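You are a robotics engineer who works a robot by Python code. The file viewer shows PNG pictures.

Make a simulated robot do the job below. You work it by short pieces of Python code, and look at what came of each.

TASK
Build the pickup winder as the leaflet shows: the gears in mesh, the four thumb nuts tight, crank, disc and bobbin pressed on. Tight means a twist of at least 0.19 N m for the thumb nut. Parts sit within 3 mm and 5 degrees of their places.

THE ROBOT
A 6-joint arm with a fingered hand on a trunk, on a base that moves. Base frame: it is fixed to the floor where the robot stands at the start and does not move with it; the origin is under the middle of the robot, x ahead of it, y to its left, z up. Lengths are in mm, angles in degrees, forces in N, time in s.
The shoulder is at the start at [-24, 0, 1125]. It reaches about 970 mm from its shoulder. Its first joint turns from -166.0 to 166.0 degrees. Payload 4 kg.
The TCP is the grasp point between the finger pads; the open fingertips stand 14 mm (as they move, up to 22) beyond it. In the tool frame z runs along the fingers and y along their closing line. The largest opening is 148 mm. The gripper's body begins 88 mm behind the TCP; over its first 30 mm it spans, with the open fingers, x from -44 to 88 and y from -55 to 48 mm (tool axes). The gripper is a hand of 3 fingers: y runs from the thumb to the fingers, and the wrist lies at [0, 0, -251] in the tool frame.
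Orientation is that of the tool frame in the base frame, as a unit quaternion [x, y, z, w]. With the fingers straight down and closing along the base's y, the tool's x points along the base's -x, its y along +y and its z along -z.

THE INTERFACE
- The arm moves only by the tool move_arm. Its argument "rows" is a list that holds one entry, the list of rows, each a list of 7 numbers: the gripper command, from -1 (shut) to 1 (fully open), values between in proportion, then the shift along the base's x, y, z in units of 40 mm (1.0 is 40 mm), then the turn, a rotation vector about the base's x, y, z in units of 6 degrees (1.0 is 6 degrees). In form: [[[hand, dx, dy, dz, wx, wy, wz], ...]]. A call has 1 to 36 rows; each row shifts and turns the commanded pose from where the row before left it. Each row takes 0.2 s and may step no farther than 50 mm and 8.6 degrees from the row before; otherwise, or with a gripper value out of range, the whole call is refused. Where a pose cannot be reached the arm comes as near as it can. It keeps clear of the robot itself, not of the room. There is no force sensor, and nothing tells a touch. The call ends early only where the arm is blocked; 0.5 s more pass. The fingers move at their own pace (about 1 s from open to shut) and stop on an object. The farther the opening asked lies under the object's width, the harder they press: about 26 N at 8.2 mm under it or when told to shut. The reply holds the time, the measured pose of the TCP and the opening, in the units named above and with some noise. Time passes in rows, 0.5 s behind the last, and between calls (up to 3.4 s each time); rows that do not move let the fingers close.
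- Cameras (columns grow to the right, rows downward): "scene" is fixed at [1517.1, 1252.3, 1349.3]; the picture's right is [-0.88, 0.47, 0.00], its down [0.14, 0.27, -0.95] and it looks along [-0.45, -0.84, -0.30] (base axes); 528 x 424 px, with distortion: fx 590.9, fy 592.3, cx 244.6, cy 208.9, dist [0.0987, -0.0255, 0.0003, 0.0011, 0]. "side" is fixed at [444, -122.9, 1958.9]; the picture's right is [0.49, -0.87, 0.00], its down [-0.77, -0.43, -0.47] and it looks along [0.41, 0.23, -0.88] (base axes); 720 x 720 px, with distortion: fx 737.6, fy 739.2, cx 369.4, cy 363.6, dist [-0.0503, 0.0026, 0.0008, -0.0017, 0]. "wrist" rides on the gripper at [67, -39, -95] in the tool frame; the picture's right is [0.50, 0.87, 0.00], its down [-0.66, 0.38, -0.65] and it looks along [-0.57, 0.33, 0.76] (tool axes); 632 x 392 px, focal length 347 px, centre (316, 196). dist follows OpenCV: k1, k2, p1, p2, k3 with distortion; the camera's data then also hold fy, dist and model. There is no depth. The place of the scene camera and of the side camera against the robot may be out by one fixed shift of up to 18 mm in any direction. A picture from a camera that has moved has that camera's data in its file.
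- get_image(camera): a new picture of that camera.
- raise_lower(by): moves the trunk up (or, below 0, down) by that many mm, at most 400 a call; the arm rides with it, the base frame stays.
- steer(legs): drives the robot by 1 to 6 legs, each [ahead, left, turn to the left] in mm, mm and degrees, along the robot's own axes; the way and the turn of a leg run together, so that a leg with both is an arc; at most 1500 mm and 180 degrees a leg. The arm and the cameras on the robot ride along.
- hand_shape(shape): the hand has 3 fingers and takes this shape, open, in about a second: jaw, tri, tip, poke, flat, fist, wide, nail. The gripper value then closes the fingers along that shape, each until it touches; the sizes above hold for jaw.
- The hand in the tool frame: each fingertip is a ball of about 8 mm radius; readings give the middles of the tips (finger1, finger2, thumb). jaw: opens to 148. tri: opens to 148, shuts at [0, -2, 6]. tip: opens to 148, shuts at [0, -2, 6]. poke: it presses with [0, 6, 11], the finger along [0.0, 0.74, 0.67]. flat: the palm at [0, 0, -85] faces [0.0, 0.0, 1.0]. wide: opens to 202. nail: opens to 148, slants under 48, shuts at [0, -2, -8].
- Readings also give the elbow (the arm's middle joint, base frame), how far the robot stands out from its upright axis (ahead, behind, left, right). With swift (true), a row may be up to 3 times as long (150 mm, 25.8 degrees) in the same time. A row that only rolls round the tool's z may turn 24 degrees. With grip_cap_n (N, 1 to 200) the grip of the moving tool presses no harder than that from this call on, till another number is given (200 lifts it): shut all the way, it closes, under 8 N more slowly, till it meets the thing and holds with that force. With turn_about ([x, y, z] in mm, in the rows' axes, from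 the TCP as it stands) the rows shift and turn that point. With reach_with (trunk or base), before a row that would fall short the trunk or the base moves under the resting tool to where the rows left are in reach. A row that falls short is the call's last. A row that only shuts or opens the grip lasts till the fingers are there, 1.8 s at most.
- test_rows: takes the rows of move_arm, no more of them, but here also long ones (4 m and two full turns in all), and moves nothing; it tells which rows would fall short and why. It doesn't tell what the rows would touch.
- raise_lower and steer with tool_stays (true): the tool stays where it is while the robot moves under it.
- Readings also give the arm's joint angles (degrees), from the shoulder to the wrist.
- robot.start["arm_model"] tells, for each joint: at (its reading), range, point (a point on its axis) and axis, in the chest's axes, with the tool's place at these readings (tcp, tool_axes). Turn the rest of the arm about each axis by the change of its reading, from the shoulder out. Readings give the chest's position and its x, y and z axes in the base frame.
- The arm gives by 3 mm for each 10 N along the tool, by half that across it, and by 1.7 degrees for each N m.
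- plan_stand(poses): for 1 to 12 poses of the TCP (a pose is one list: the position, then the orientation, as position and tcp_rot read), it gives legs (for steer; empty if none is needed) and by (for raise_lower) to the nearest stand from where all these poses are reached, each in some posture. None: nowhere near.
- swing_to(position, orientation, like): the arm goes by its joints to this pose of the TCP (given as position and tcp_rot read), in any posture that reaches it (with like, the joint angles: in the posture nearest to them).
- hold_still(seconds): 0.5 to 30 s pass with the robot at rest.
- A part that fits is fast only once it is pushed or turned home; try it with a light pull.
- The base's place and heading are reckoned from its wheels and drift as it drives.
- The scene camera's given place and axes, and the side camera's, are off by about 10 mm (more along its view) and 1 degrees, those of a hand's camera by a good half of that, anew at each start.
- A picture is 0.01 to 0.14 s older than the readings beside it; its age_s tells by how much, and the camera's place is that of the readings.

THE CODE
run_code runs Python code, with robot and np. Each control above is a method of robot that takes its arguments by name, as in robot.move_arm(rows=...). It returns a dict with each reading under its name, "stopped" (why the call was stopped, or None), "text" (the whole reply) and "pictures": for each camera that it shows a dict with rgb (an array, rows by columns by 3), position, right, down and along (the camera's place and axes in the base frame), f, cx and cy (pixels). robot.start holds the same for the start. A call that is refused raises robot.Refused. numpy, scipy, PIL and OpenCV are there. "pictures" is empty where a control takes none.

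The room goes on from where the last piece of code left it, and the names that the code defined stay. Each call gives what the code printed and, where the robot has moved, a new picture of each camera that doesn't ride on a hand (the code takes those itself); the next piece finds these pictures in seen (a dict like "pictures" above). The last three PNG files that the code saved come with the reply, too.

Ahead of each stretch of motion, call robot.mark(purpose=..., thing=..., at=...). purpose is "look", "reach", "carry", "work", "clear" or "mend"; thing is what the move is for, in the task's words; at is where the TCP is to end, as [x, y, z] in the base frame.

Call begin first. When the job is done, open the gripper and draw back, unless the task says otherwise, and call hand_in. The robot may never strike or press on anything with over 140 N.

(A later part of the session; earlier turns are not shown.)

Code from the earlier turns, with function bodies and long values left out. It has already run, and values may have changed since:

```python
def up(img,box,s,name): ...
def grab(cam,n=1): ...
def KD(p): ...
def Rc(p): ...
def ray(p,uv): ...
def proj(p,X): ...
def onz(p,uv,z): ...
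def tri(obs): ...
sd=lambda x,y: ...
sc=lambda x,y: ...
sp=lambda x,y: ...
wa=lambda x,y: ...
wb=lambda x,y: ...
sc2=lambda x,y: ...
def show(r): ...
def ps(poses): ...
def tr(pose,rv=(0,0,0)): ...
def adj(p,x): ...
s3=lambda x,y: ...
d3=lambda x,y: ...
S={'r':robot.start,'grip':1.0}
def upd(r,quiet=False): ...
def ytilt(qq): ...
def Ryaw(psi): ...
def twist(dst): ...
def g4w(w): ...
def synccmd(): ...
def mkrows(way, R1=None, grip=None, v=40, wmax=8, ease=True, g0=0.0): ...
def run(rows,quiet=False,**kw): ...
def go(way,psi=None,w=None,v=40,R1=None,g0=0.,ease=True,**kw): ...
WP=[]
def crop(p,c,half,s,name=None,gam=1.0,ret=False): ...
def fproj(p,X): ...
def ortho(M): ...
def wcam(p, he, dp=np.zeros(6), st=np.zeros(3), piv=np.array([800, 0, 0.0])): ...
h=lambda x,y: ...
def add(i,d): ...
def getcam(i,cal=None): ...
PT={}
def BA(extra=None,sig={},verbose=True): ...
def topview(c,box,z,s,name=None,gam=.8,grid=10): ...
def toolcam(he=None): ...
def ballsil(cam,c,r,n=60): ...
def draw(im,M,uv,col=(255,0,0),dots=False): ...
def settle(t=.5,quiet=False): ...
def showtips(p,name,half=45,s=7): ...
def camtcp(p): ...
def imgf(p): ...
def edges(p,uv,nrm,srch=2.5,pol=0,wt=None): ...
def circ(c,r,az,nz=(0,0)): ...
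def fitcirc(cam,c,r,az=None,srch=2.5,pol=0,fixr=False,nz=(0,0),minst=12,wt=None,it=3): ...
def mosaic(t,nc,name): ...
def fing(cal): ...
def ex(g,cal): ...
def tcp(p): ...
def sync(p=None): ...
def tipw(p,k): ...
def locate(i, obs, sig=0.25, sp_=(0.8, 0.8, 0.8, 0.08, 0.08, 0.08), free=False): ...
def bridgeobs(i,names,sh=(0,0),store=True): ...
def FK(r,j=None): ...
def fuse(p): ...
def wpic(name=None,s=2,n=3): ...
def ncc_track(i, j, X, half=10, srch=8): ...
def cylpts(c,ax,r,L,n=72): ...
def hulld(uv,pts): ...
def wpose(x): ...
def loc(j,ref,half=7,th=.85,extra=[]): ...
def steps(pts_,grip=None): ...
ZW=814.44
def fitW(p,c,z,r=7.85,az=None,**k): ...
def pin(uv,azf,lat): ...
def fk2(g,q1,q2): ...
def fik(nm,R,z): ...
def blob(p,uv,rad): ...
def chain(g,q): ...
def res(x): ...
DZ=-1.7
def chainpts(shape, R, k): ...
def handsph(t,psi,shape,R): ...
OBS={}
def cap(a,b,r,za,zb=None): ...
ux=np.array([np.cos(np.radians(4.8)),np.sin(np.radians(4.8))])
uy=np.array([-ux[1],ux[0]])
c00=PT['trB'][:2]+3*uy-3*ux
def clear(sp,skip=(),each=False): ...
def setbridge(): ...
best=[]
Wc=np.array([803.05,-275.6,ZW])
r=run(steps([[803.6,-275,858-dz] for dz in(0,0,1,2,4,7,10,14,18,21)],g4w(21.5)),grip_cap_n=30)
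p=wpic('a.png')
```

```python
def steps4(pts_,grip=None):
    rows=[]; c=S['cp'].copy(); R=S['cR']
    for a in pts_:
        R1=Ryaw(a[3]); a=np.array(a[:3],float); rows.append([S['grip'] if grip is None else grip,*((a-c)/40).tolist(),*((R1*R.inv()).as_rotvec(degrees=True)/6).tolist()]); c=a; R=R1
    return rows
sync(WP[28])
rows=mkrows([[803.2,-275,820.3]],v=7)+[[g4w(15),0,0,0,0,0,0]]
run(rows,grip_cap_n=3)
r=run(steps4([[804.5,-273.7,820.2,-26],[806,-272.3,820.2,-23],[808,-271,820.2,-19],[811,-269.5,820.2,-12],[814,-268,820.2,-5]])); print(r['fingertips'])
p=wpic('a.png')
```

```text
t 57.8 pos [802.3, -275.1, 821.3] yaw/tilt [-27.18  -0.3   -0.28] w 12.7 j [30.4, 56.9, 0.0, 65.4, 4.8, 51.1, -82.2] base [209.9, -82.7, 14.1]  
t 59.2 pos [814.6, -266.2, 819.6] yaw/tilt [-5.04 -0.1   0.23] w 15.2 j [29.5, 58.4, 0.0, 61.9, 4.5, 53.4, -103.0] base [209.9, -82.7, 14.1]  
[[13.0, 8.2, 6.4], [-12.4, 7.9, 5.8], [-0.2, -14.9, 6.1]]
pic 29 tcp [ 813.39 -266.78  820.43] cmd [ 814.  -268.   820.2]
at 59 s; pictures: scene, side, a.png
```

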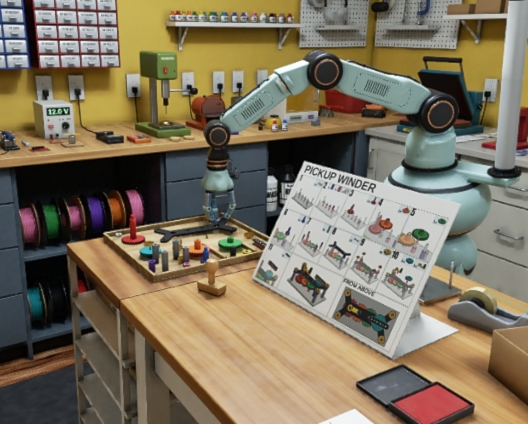

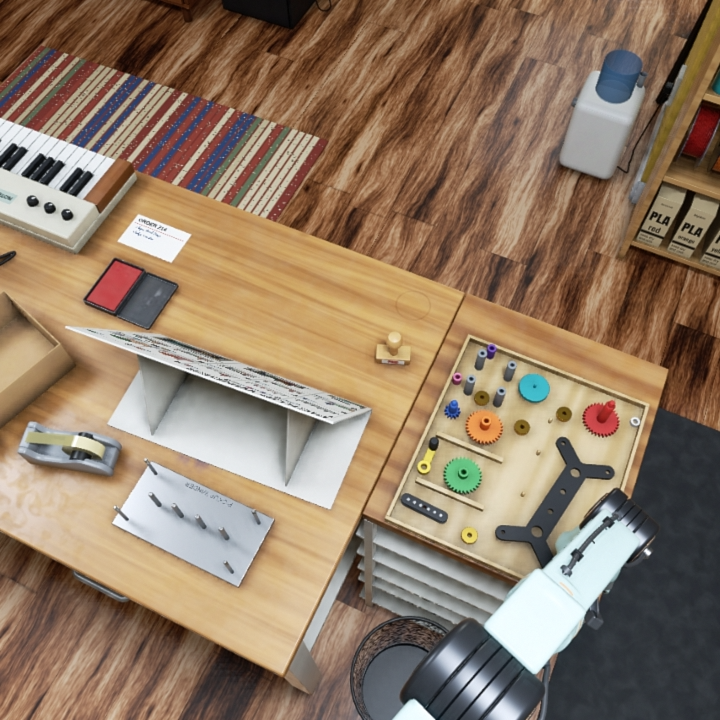

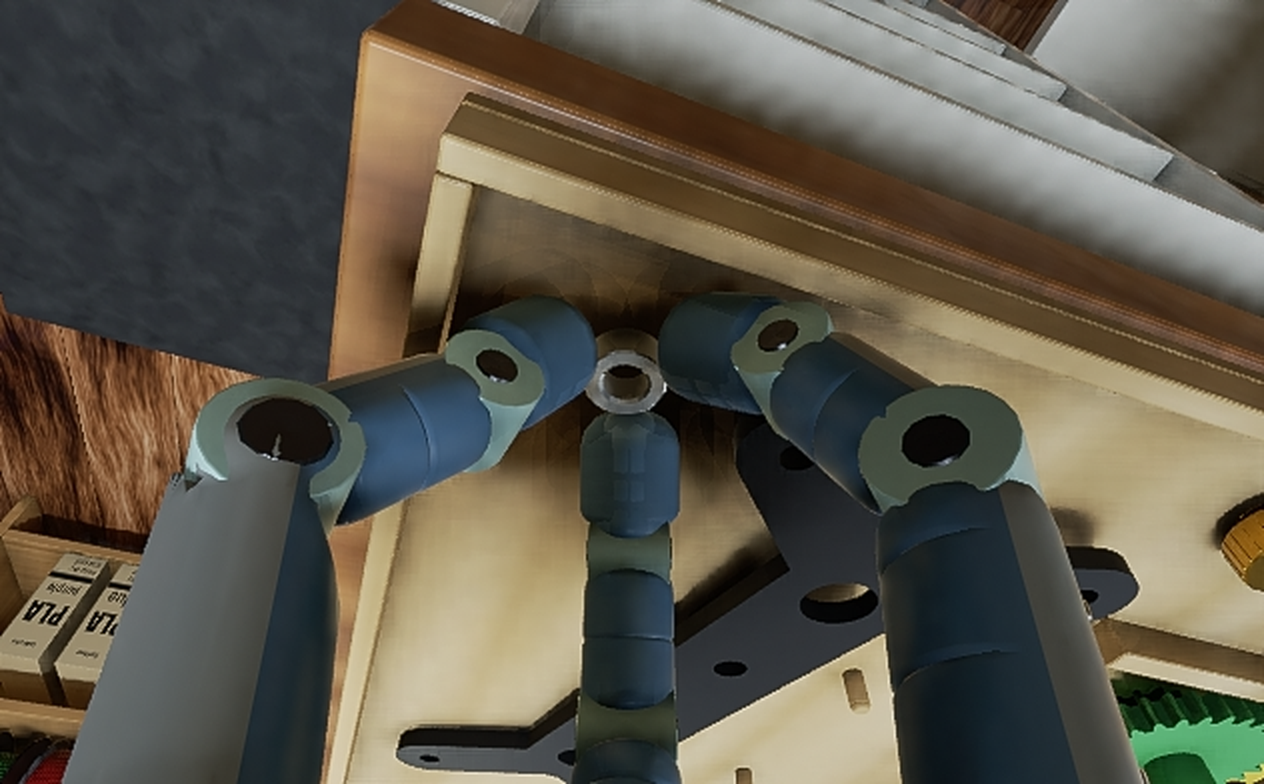

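```python
r=run(steps4([[817,-267,820.3,3],[820,-266,820.3,11],[824,-265.3,820.3,18],[829,-265,820.3,24],[835,-265.2,820.3,26],[841,-265.8,820.3,26],[847,-266.6,820.3,26],[852,-267.3,820.3,26],[856,-267.8,820.3,26]]))
p=wpic('a.png'); f=fitW(p,tcp(p)[0][:2]-[1.3,.5],ZW,srch=3); Wc=f['c']
rows=[[g4w(20),-.5/40,0,1.5/40,0,0,0],[g4w(20),-.5/40,0,5/40,0,0,0],[g4w(20),0,0,10/40,0,0,0]]
run(rows,quiet=True,grip_cap_n=30)
r=go([855,-267.5,858],psi=-55,w=110,v=8)
r=upd(robot.hand_shape(shape='nail')); S['grip']=1.
r=run([[g4w(24),0,0,0,0,0,0]]+steps([S['cp']-[0,0,dz] for dz in(5,13,22,28,31)],g4w(24))); print(r['fingertips'])
p=wpic('b.png'); f=fitW(p,Wc,ZW,srch=4)
```

```text
t 61.5 pos [856.5, -269.9, 821.9] yaw/tilt [25.88 -0.    0.  ] w 15.6 j [28.8, 66.8, 0.0, 43.6, 4.2, 62.9, -132.4] base [209.9, -82.7, 14.1]  
pic 30 tcp [ 855.93 -269.05  821.08] cmd [ 856.  -267.8  820.3]
circle [ 855.87 -269.27  814.44] r 7.64 rms 0.23 n 54 rel tcp [-0.05 -0.22 -6.64]
t 65.7 pos [855.1, -268.4, 859.6] yaw/tilt [-55.28   0.11   0.2 ] w 106.3 j [29.0, 63.1, 0.0, 44.9, 4.0, 65.5, -51.4] base [209.9, -82.7, 14.1]  
t 66.6 pos [855.0, -268.3, 859.8] yaw/tilt [-55.03   0.05   0.1 ] w 146.3 j [29.0, 63.0, 0.0, 45.0, 4.0, 65.4, -51.5] base [209.9, -82.7, 14.1]  
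t 70.4 pos [855.6, -269.0, 827.0] yaw/tilt [-55.03   0.     0.26] w 23.9 j [28.8, 66.1, 0.0, 44.0, 4.1, 63.4, -51.5] base [209.9, -82.7, 14.1]  
[[17.2, 9.6, -7.5], [-17.0, 10.1, -7.7], [-0.7, -20.8, -7.5]]
pic 31 tcp [ 854.88 -268.5   826.9 ] cmd [ 855.  -267.5  827. ]
circle [ 854.33 -267.75  814.44] r 7.88 rms 0.21 n 56 rel tcp [ -0.55   0.75 -12.46]
at 70 s; pictures: scene, side, a.png, b.png
```

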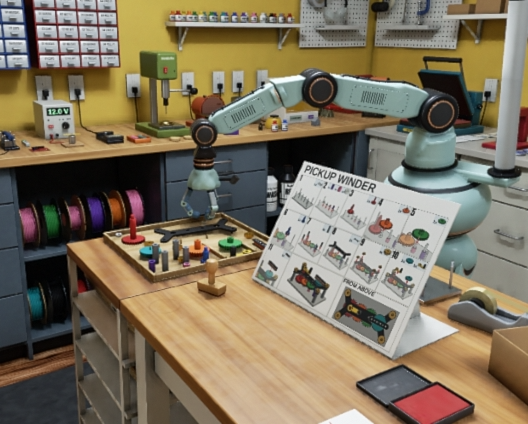

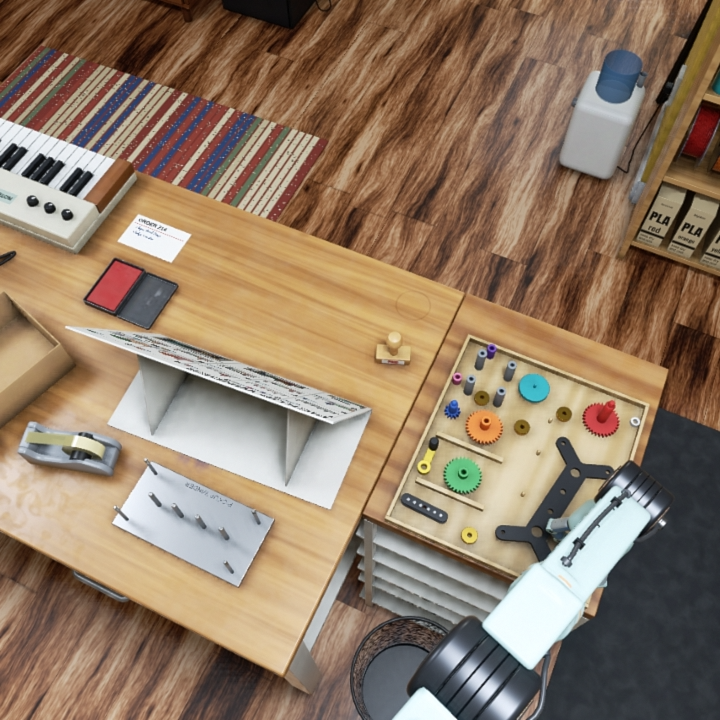

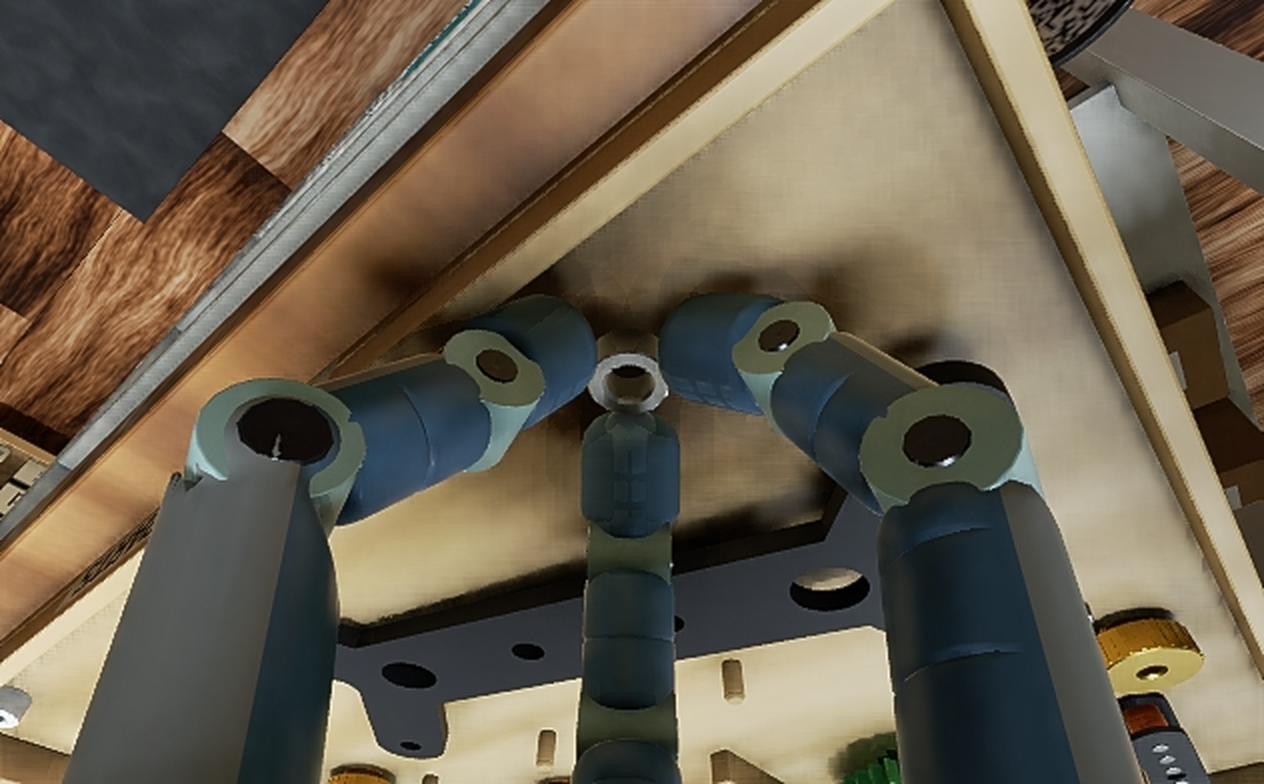

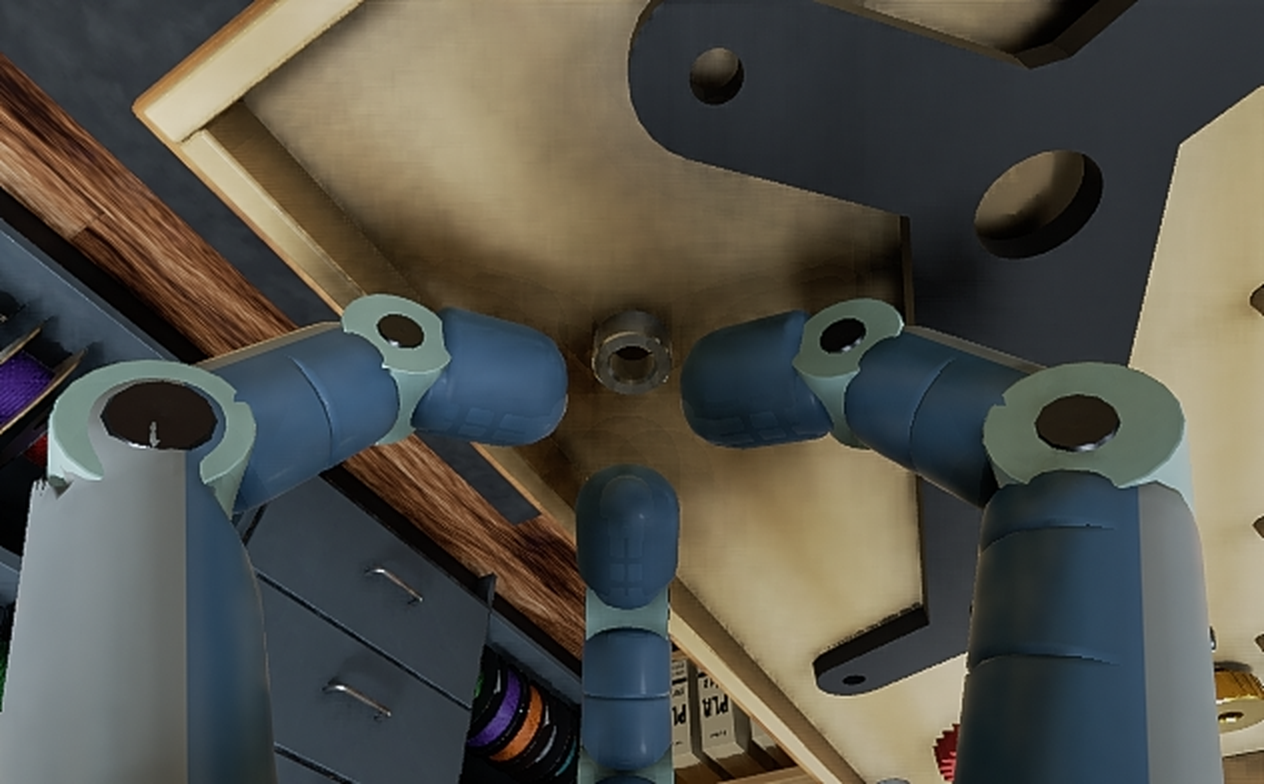

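```python
sync(WP[31])
robot.mark(purpose='reach',thing='white spacer',at=[854.5,-267.5,807])
r=go([854.5,-267.3,805.8],v=7); print(r['fingertips'],FK(r)[0])
p=wpic('a.png'); f=fitW(p,[854.3,-267.75],ZW,srch=3)
```

```text
t 71.8 pos [855.0, -267.9, 807.5] yaw/tilt [-55.03   0.     0.26] w 23.9 j [28.6, 68.2, 0.0, 43.1, 4.1, 62.1, -51.4] base [209.9, -82.7, 14.1]  
[[17.2, 9.6, -7.5], [-17.0, 10.1, -7.7], [-0.7, -20.8, -7.5]] [ 855.34 -267.4   806.71]
pic 32 tcp [ 854.69 -267.58  806.59] cmd [ 854.5 -267.3  805.8]
circle [ 854.17 -267.93  814.44] r 7.95 rms 0.12 n 50 rel tcp [-0.52 -0.35  7.85]
at 72 s; pictures: scene, side, a.png
```

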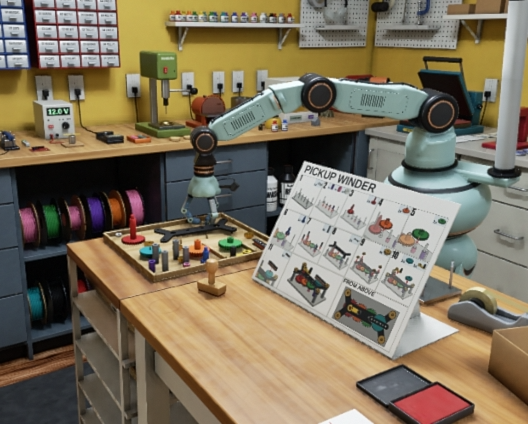

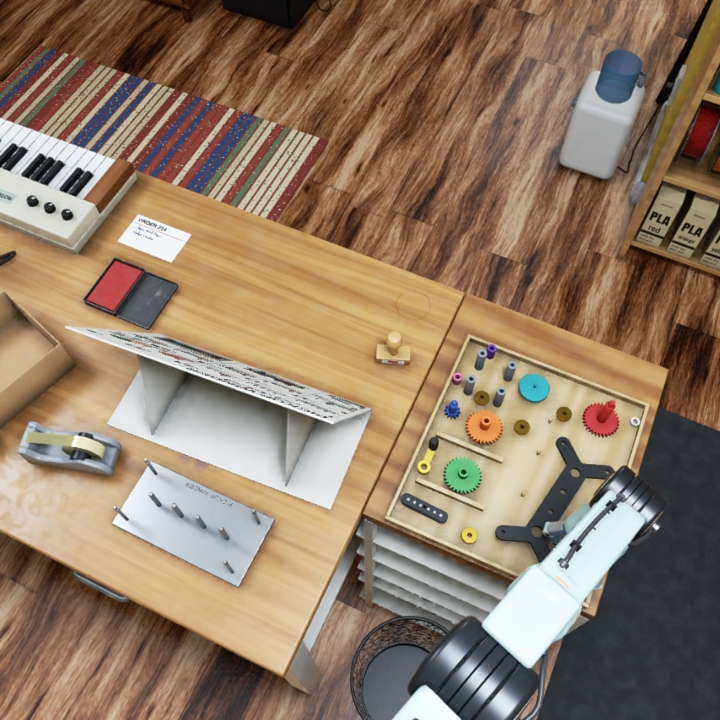

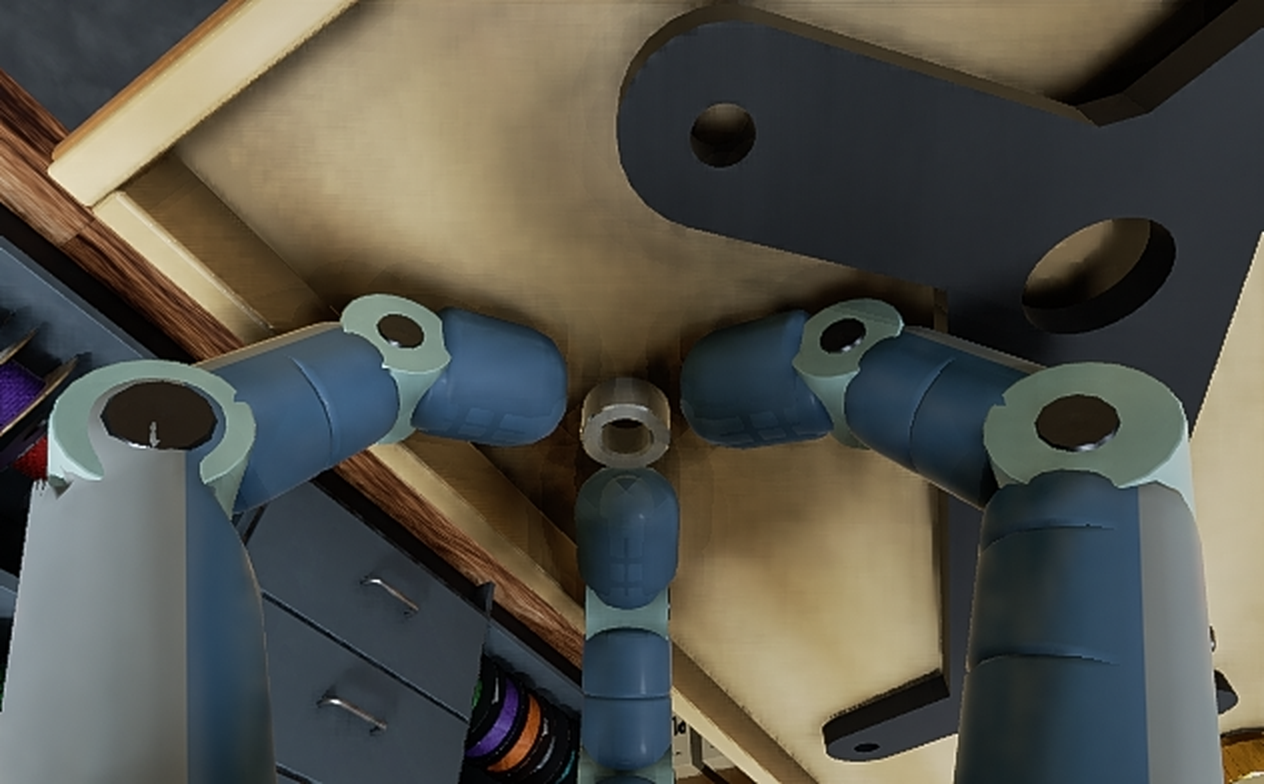

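```python
r=run(steps([S['cp']-[0,0,2]])); print(r['fingertips'],FK(r)[0])
p=wpic()
r=run([[-1,0,0,0,0,0,0]],grip_cap_n=5); print(r['fingertips'],FK(r)[0])
p=wpic('a.png')
mosaic([crop(WP[i],(313,212),(45,40),10,gam=.45,ret=True)[0] for i in(p['id']-1,p['id'])],2,'b.png')
```

```text
t 72.2 pos [857.1, -268.7, 804.9] yaw/tilt [-55.03   0.05   0.1 ] w 24.0 j [28.6, 68.3, 0.0, 43.1, 4.1, 62.0, -51.4] base [209.9, -82.7, 14.1]  
[[17.2, 9.6, -7.5], [-17.0, 10.1, -7.7], [-0.7, -20.8, -7.5]] [ 855.12 -267.46  805.53]
pic 33 tcp [ 855.63 -267.64  805.37] cmd [ 854.5 -267.3  803.8]
t 72.9 pos [857.1, -268.5, 805.3] yaw/tilt [-55.03   0.05   0.1 ] w 12.0 j [28.6, 68.3, 0.0, 43.1, 4.1, 62.0, -51.4] base [209.9, -82.7, 14.1]  
[[12.1, 7.1, -7.8], [-12.6, 7.5, -7.7], [0.2, -14.0, -8.5]] [ 855.08 -267.38  805.69]
pic 34 tcp [ 855.63 -267.52  805.64] cmd [ 854.5 -267.3  803.8]
at 73 s; pictures: scene, side, a.png, b.png
```

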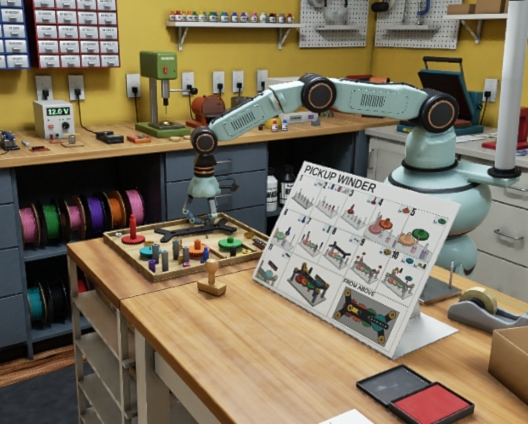

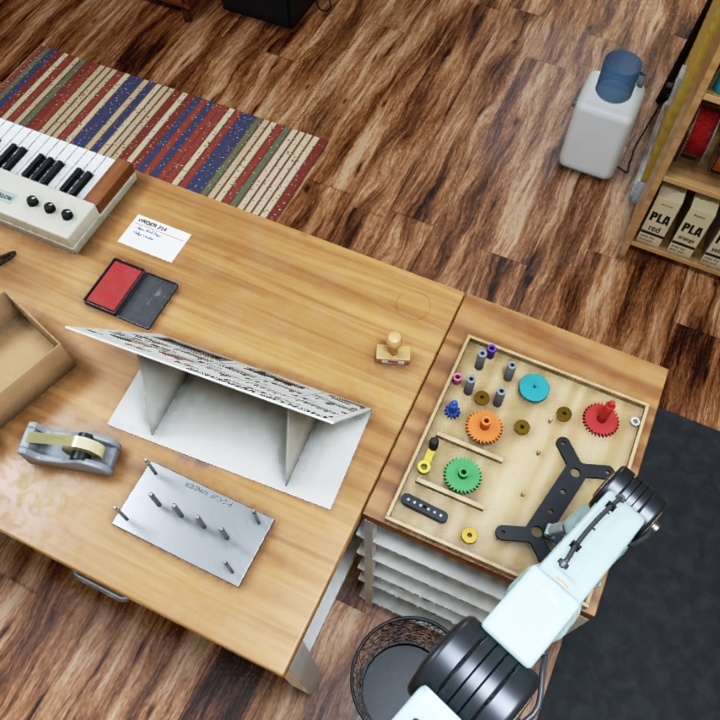

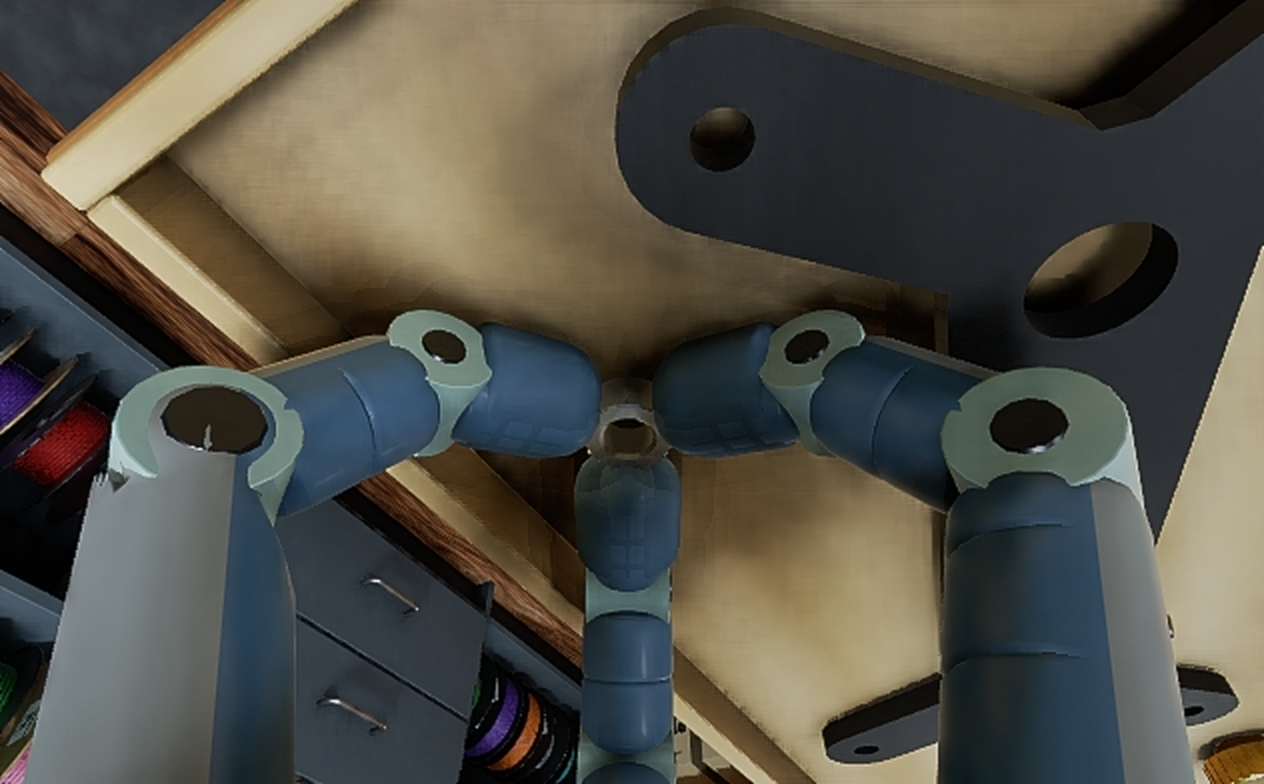

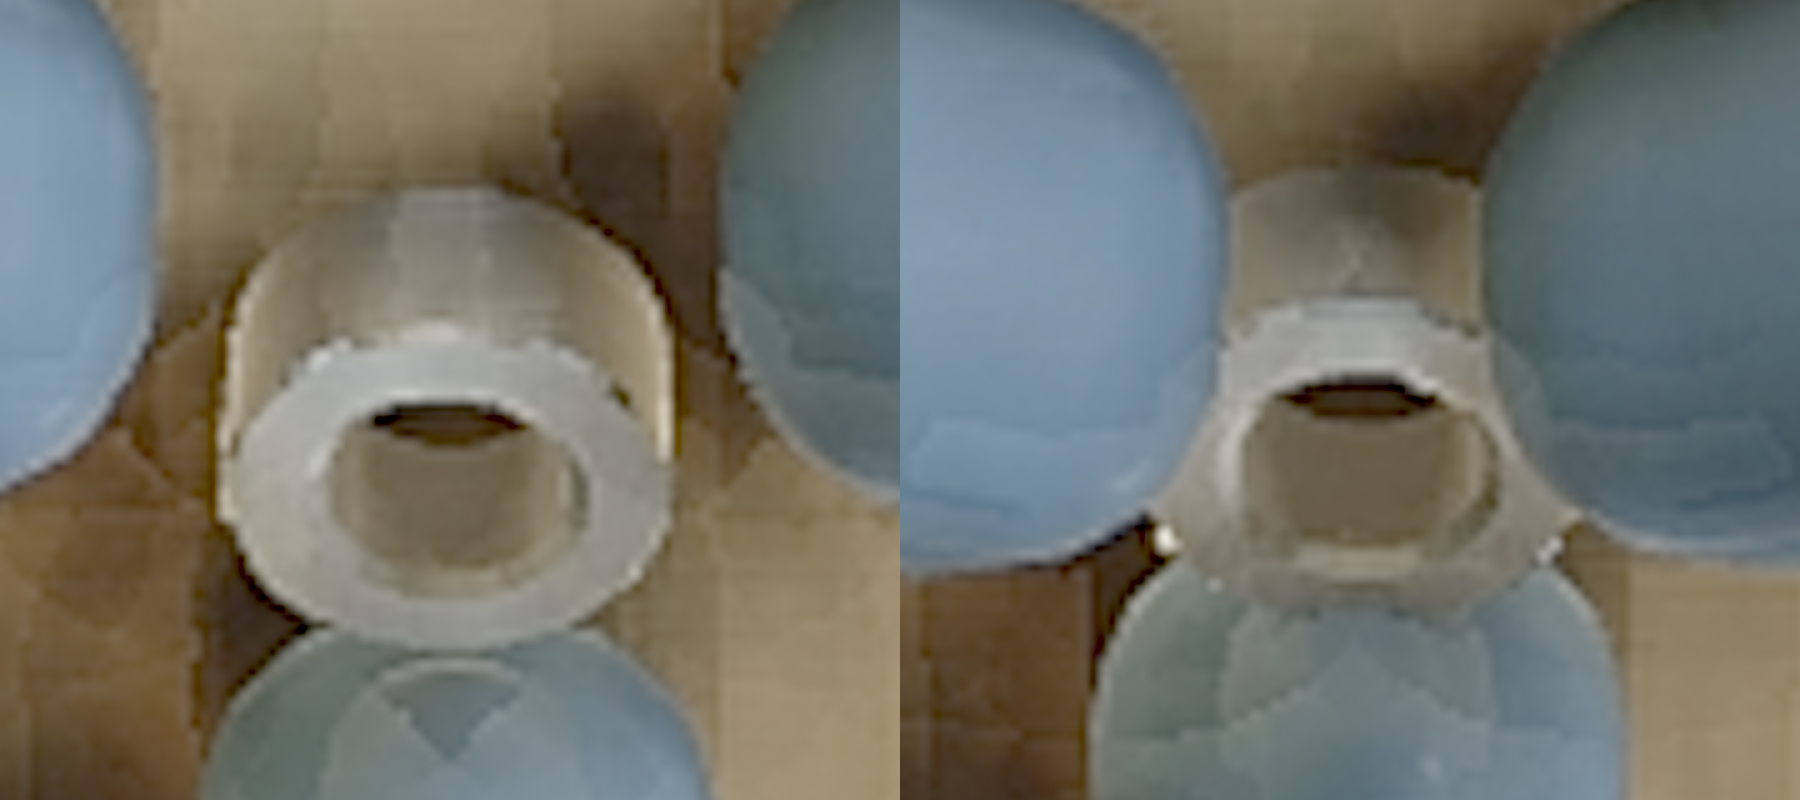

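```python
robot.mark(purpose='carry',thing='white spacer',at=[601,229,900])
r=run([[-1,0,0,dz/40,0,0,0] for dz in(4,8,8,8)]); print(r['fingertips'])
p=wpic('a.png')
mosaic([crop(WP[i],(313,212),(45,40),10,gam=.45,ret=True)[0] for i in(34,p['id'])],2,'b.png')
```

```text
t 74.1 pos [854.5, -267.9, 834.2] yaw/tilt [-55.03   0.05   0.1 ] w 12.6 j [28.8, 65.2, 0.0, 45.0, 4.1, 63.3, -51.5] base [209.9, -82.7, 14.1]  
[[12.1, 7.1, -7.8], [-12.4, 7.2, -8.5], [-0.1, -14.3, -8.7]]
pic 35 tcp [ 853.47 -267.67  833.04] cmd [ 854.5 -267.3  831.8]
at 74 s; pictures: scene, side, a.png, b.png
```

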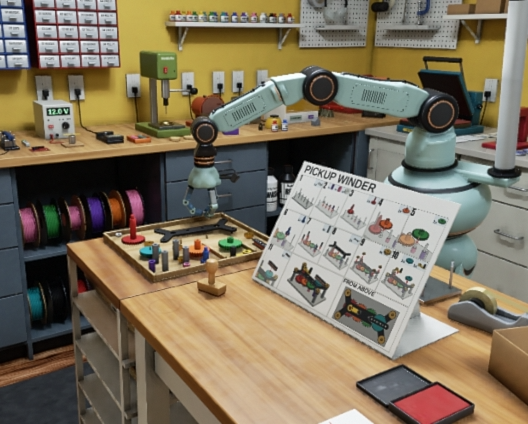

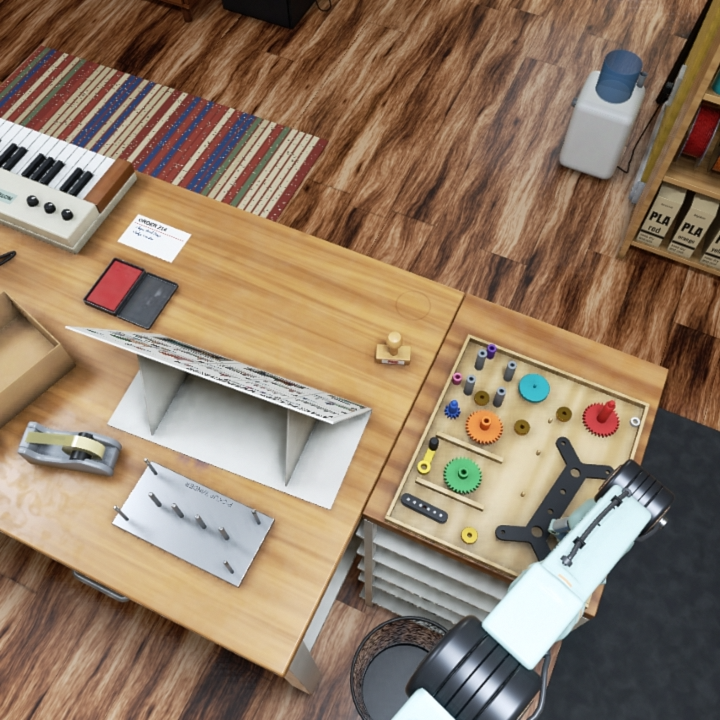

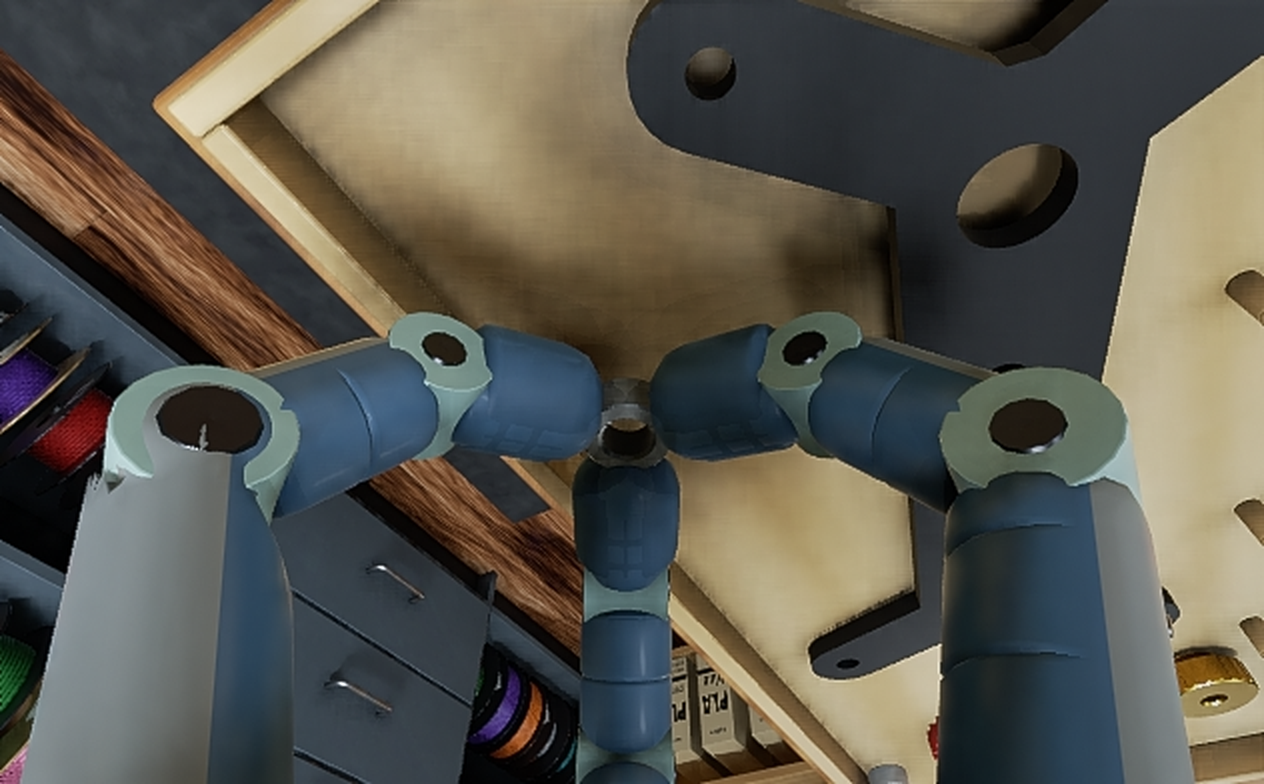

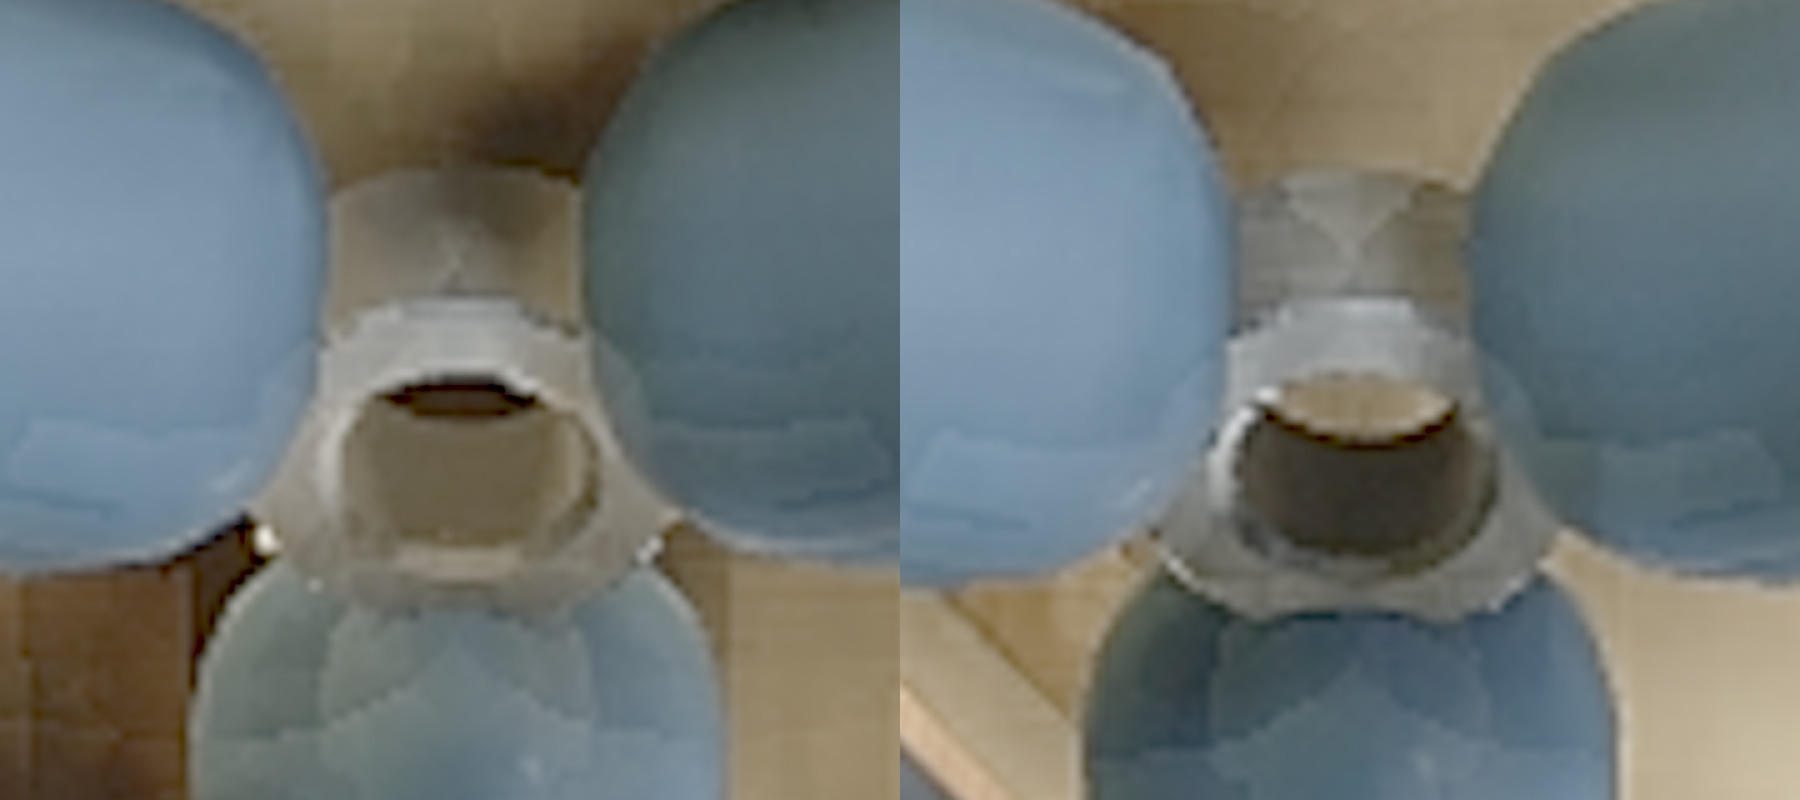

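```python
for k,uv in dict(fin1=(287,485),fin2=(153,433),b1=(331,509),b2=(107,424)).items(): print(k,onz(getcam('SD'),uv,803))
sync(WP[35])
robot.mark(purpose='carry',thing='white spacer',at=[601,229,880])
r=go([[848,-260,910],[680,-90,950],[580,170,935]],psi=10,v=42); print(r['fingertips'])
p=wpic('a.png')
mosaic([crop(WP[i],(313,212),(45,40),10,gam=.45,ret=True)[0] for i in(35,p['id'])],2,'b.png')
```

```text
fin1 [721.89 194.44 803.  ]
fin2 [686.54 444.21 803.  ]
b1 [722.82 110.26 803.  ]
b2 [660.43 524.05 803.  ]
t 78.4 pos [580.4, 168.4, 933.6] yaw/tilt [9.76 0.09 0.24] w 12.6 j [-19.7, 23.6, 0.0, 109.8, -3.8, 39.6, -63.4] base [209.9, -82.7, 14.1]  
[[11.7, 6.9, -9.2], [-12.4, 7.2, -8.5], [-0.1, -14.3, -8.7]]
pic 36 tcp [579.88 169.19 933.39] cmd [580. 170. 935.]
at 78 s; pictures: scene, side, a.png, b.png
```

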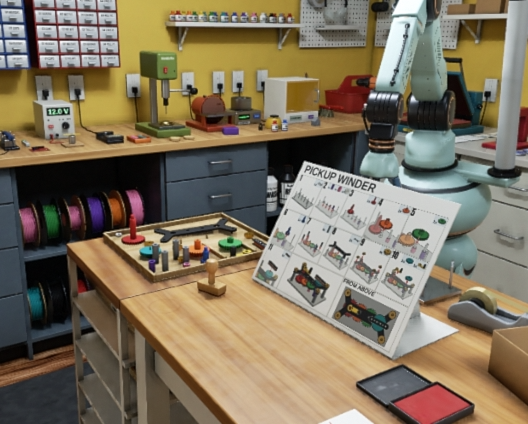

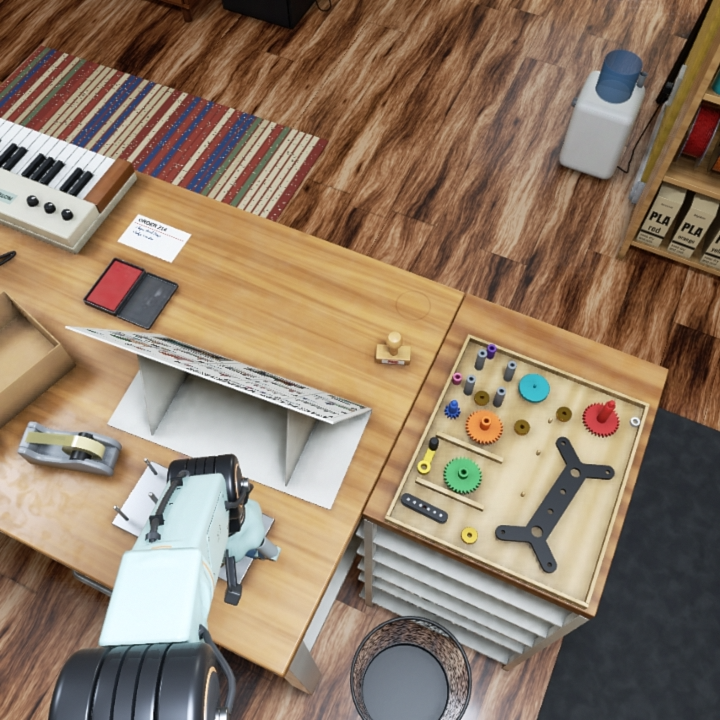

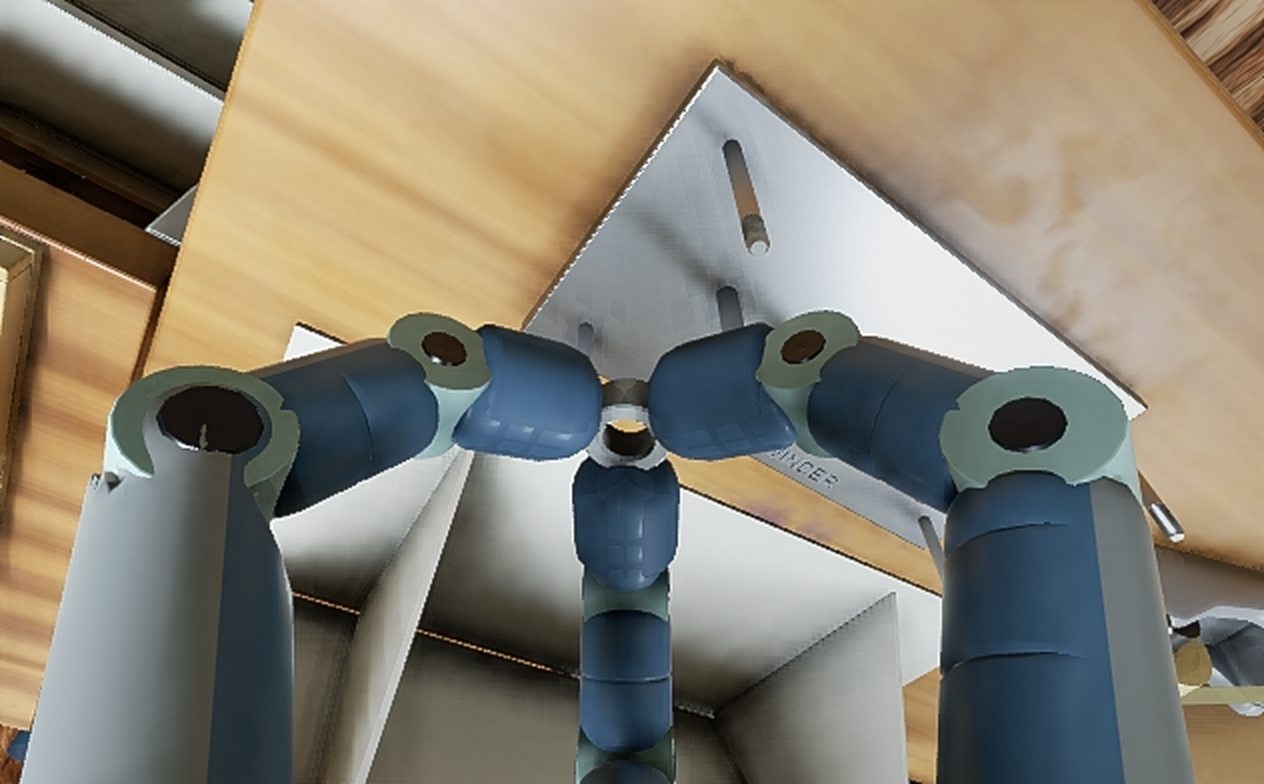

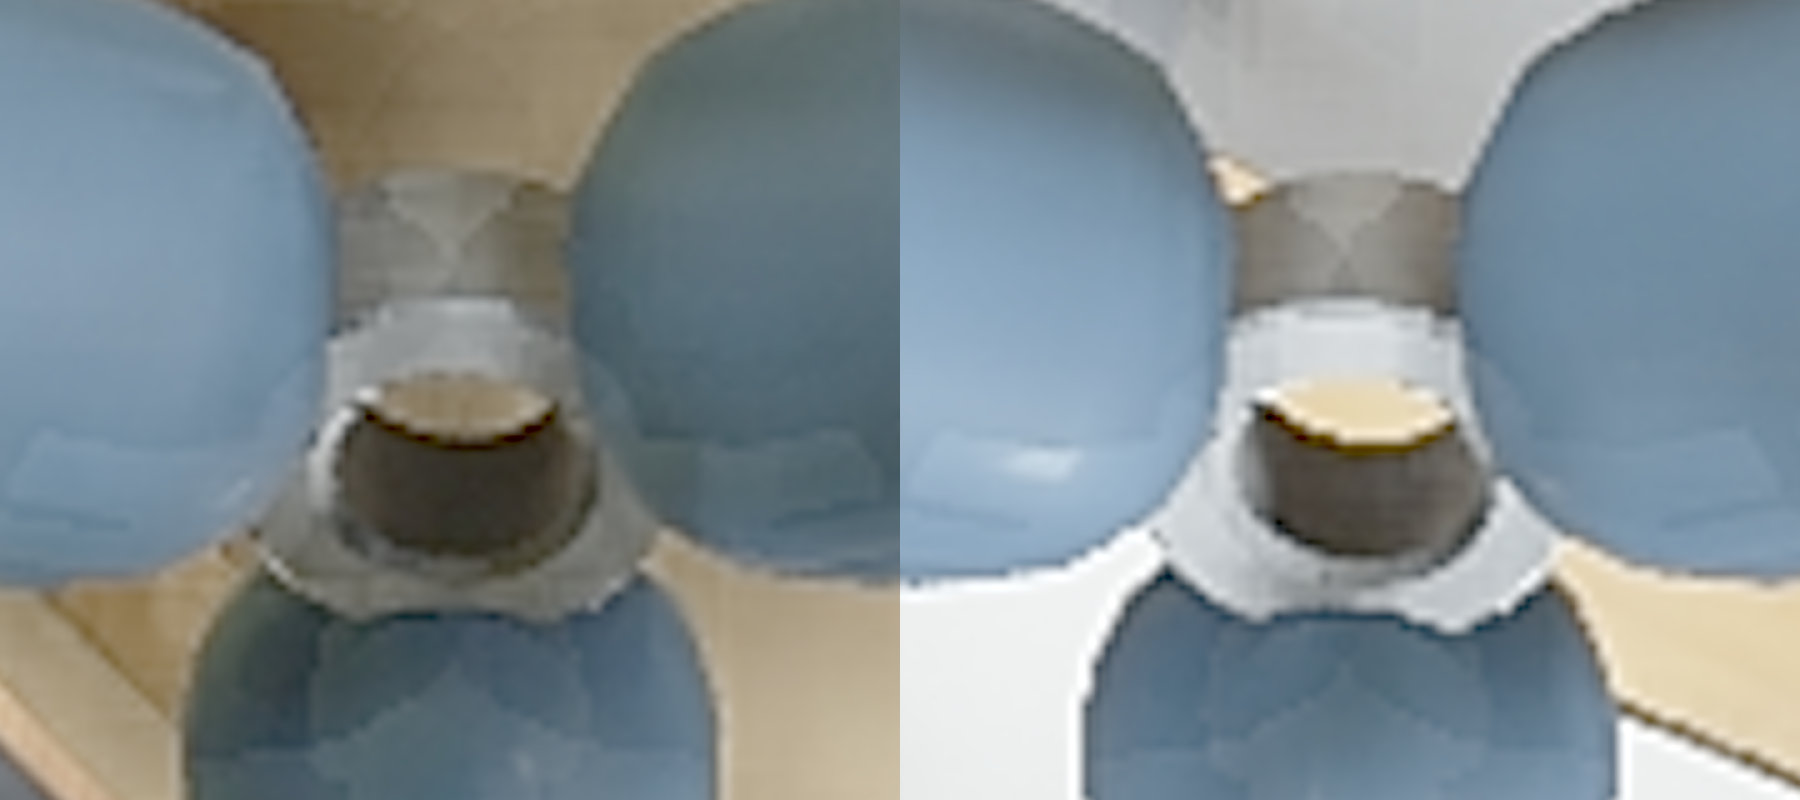

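```python
sync(WP[36])
r=go([600.5,228.5,905],psi=5,v=25)
p=wpic('a.png')
crop(p,(330,110),(110,100),6,'b.png',.8)
crop(WP[36],(350,100),(110,100),6,'c.png',.8)
```

```text
t 79.6 pos [603.0, 229.6, 905.0] yaw/tilt [ 5.04 -0.1  -0.23] w 12.6 j [-24.0, 32.7, 0.0, 99.0, -5.0, 41.6, -53.5] base [209.9, -82.7, 14.1]  
pic 37 tcp [601.4  229.55 903.98] cmd [600.5 228.5 905. ]
at 80 s; pictures: scene, side, a.png, b.png, c.png
```

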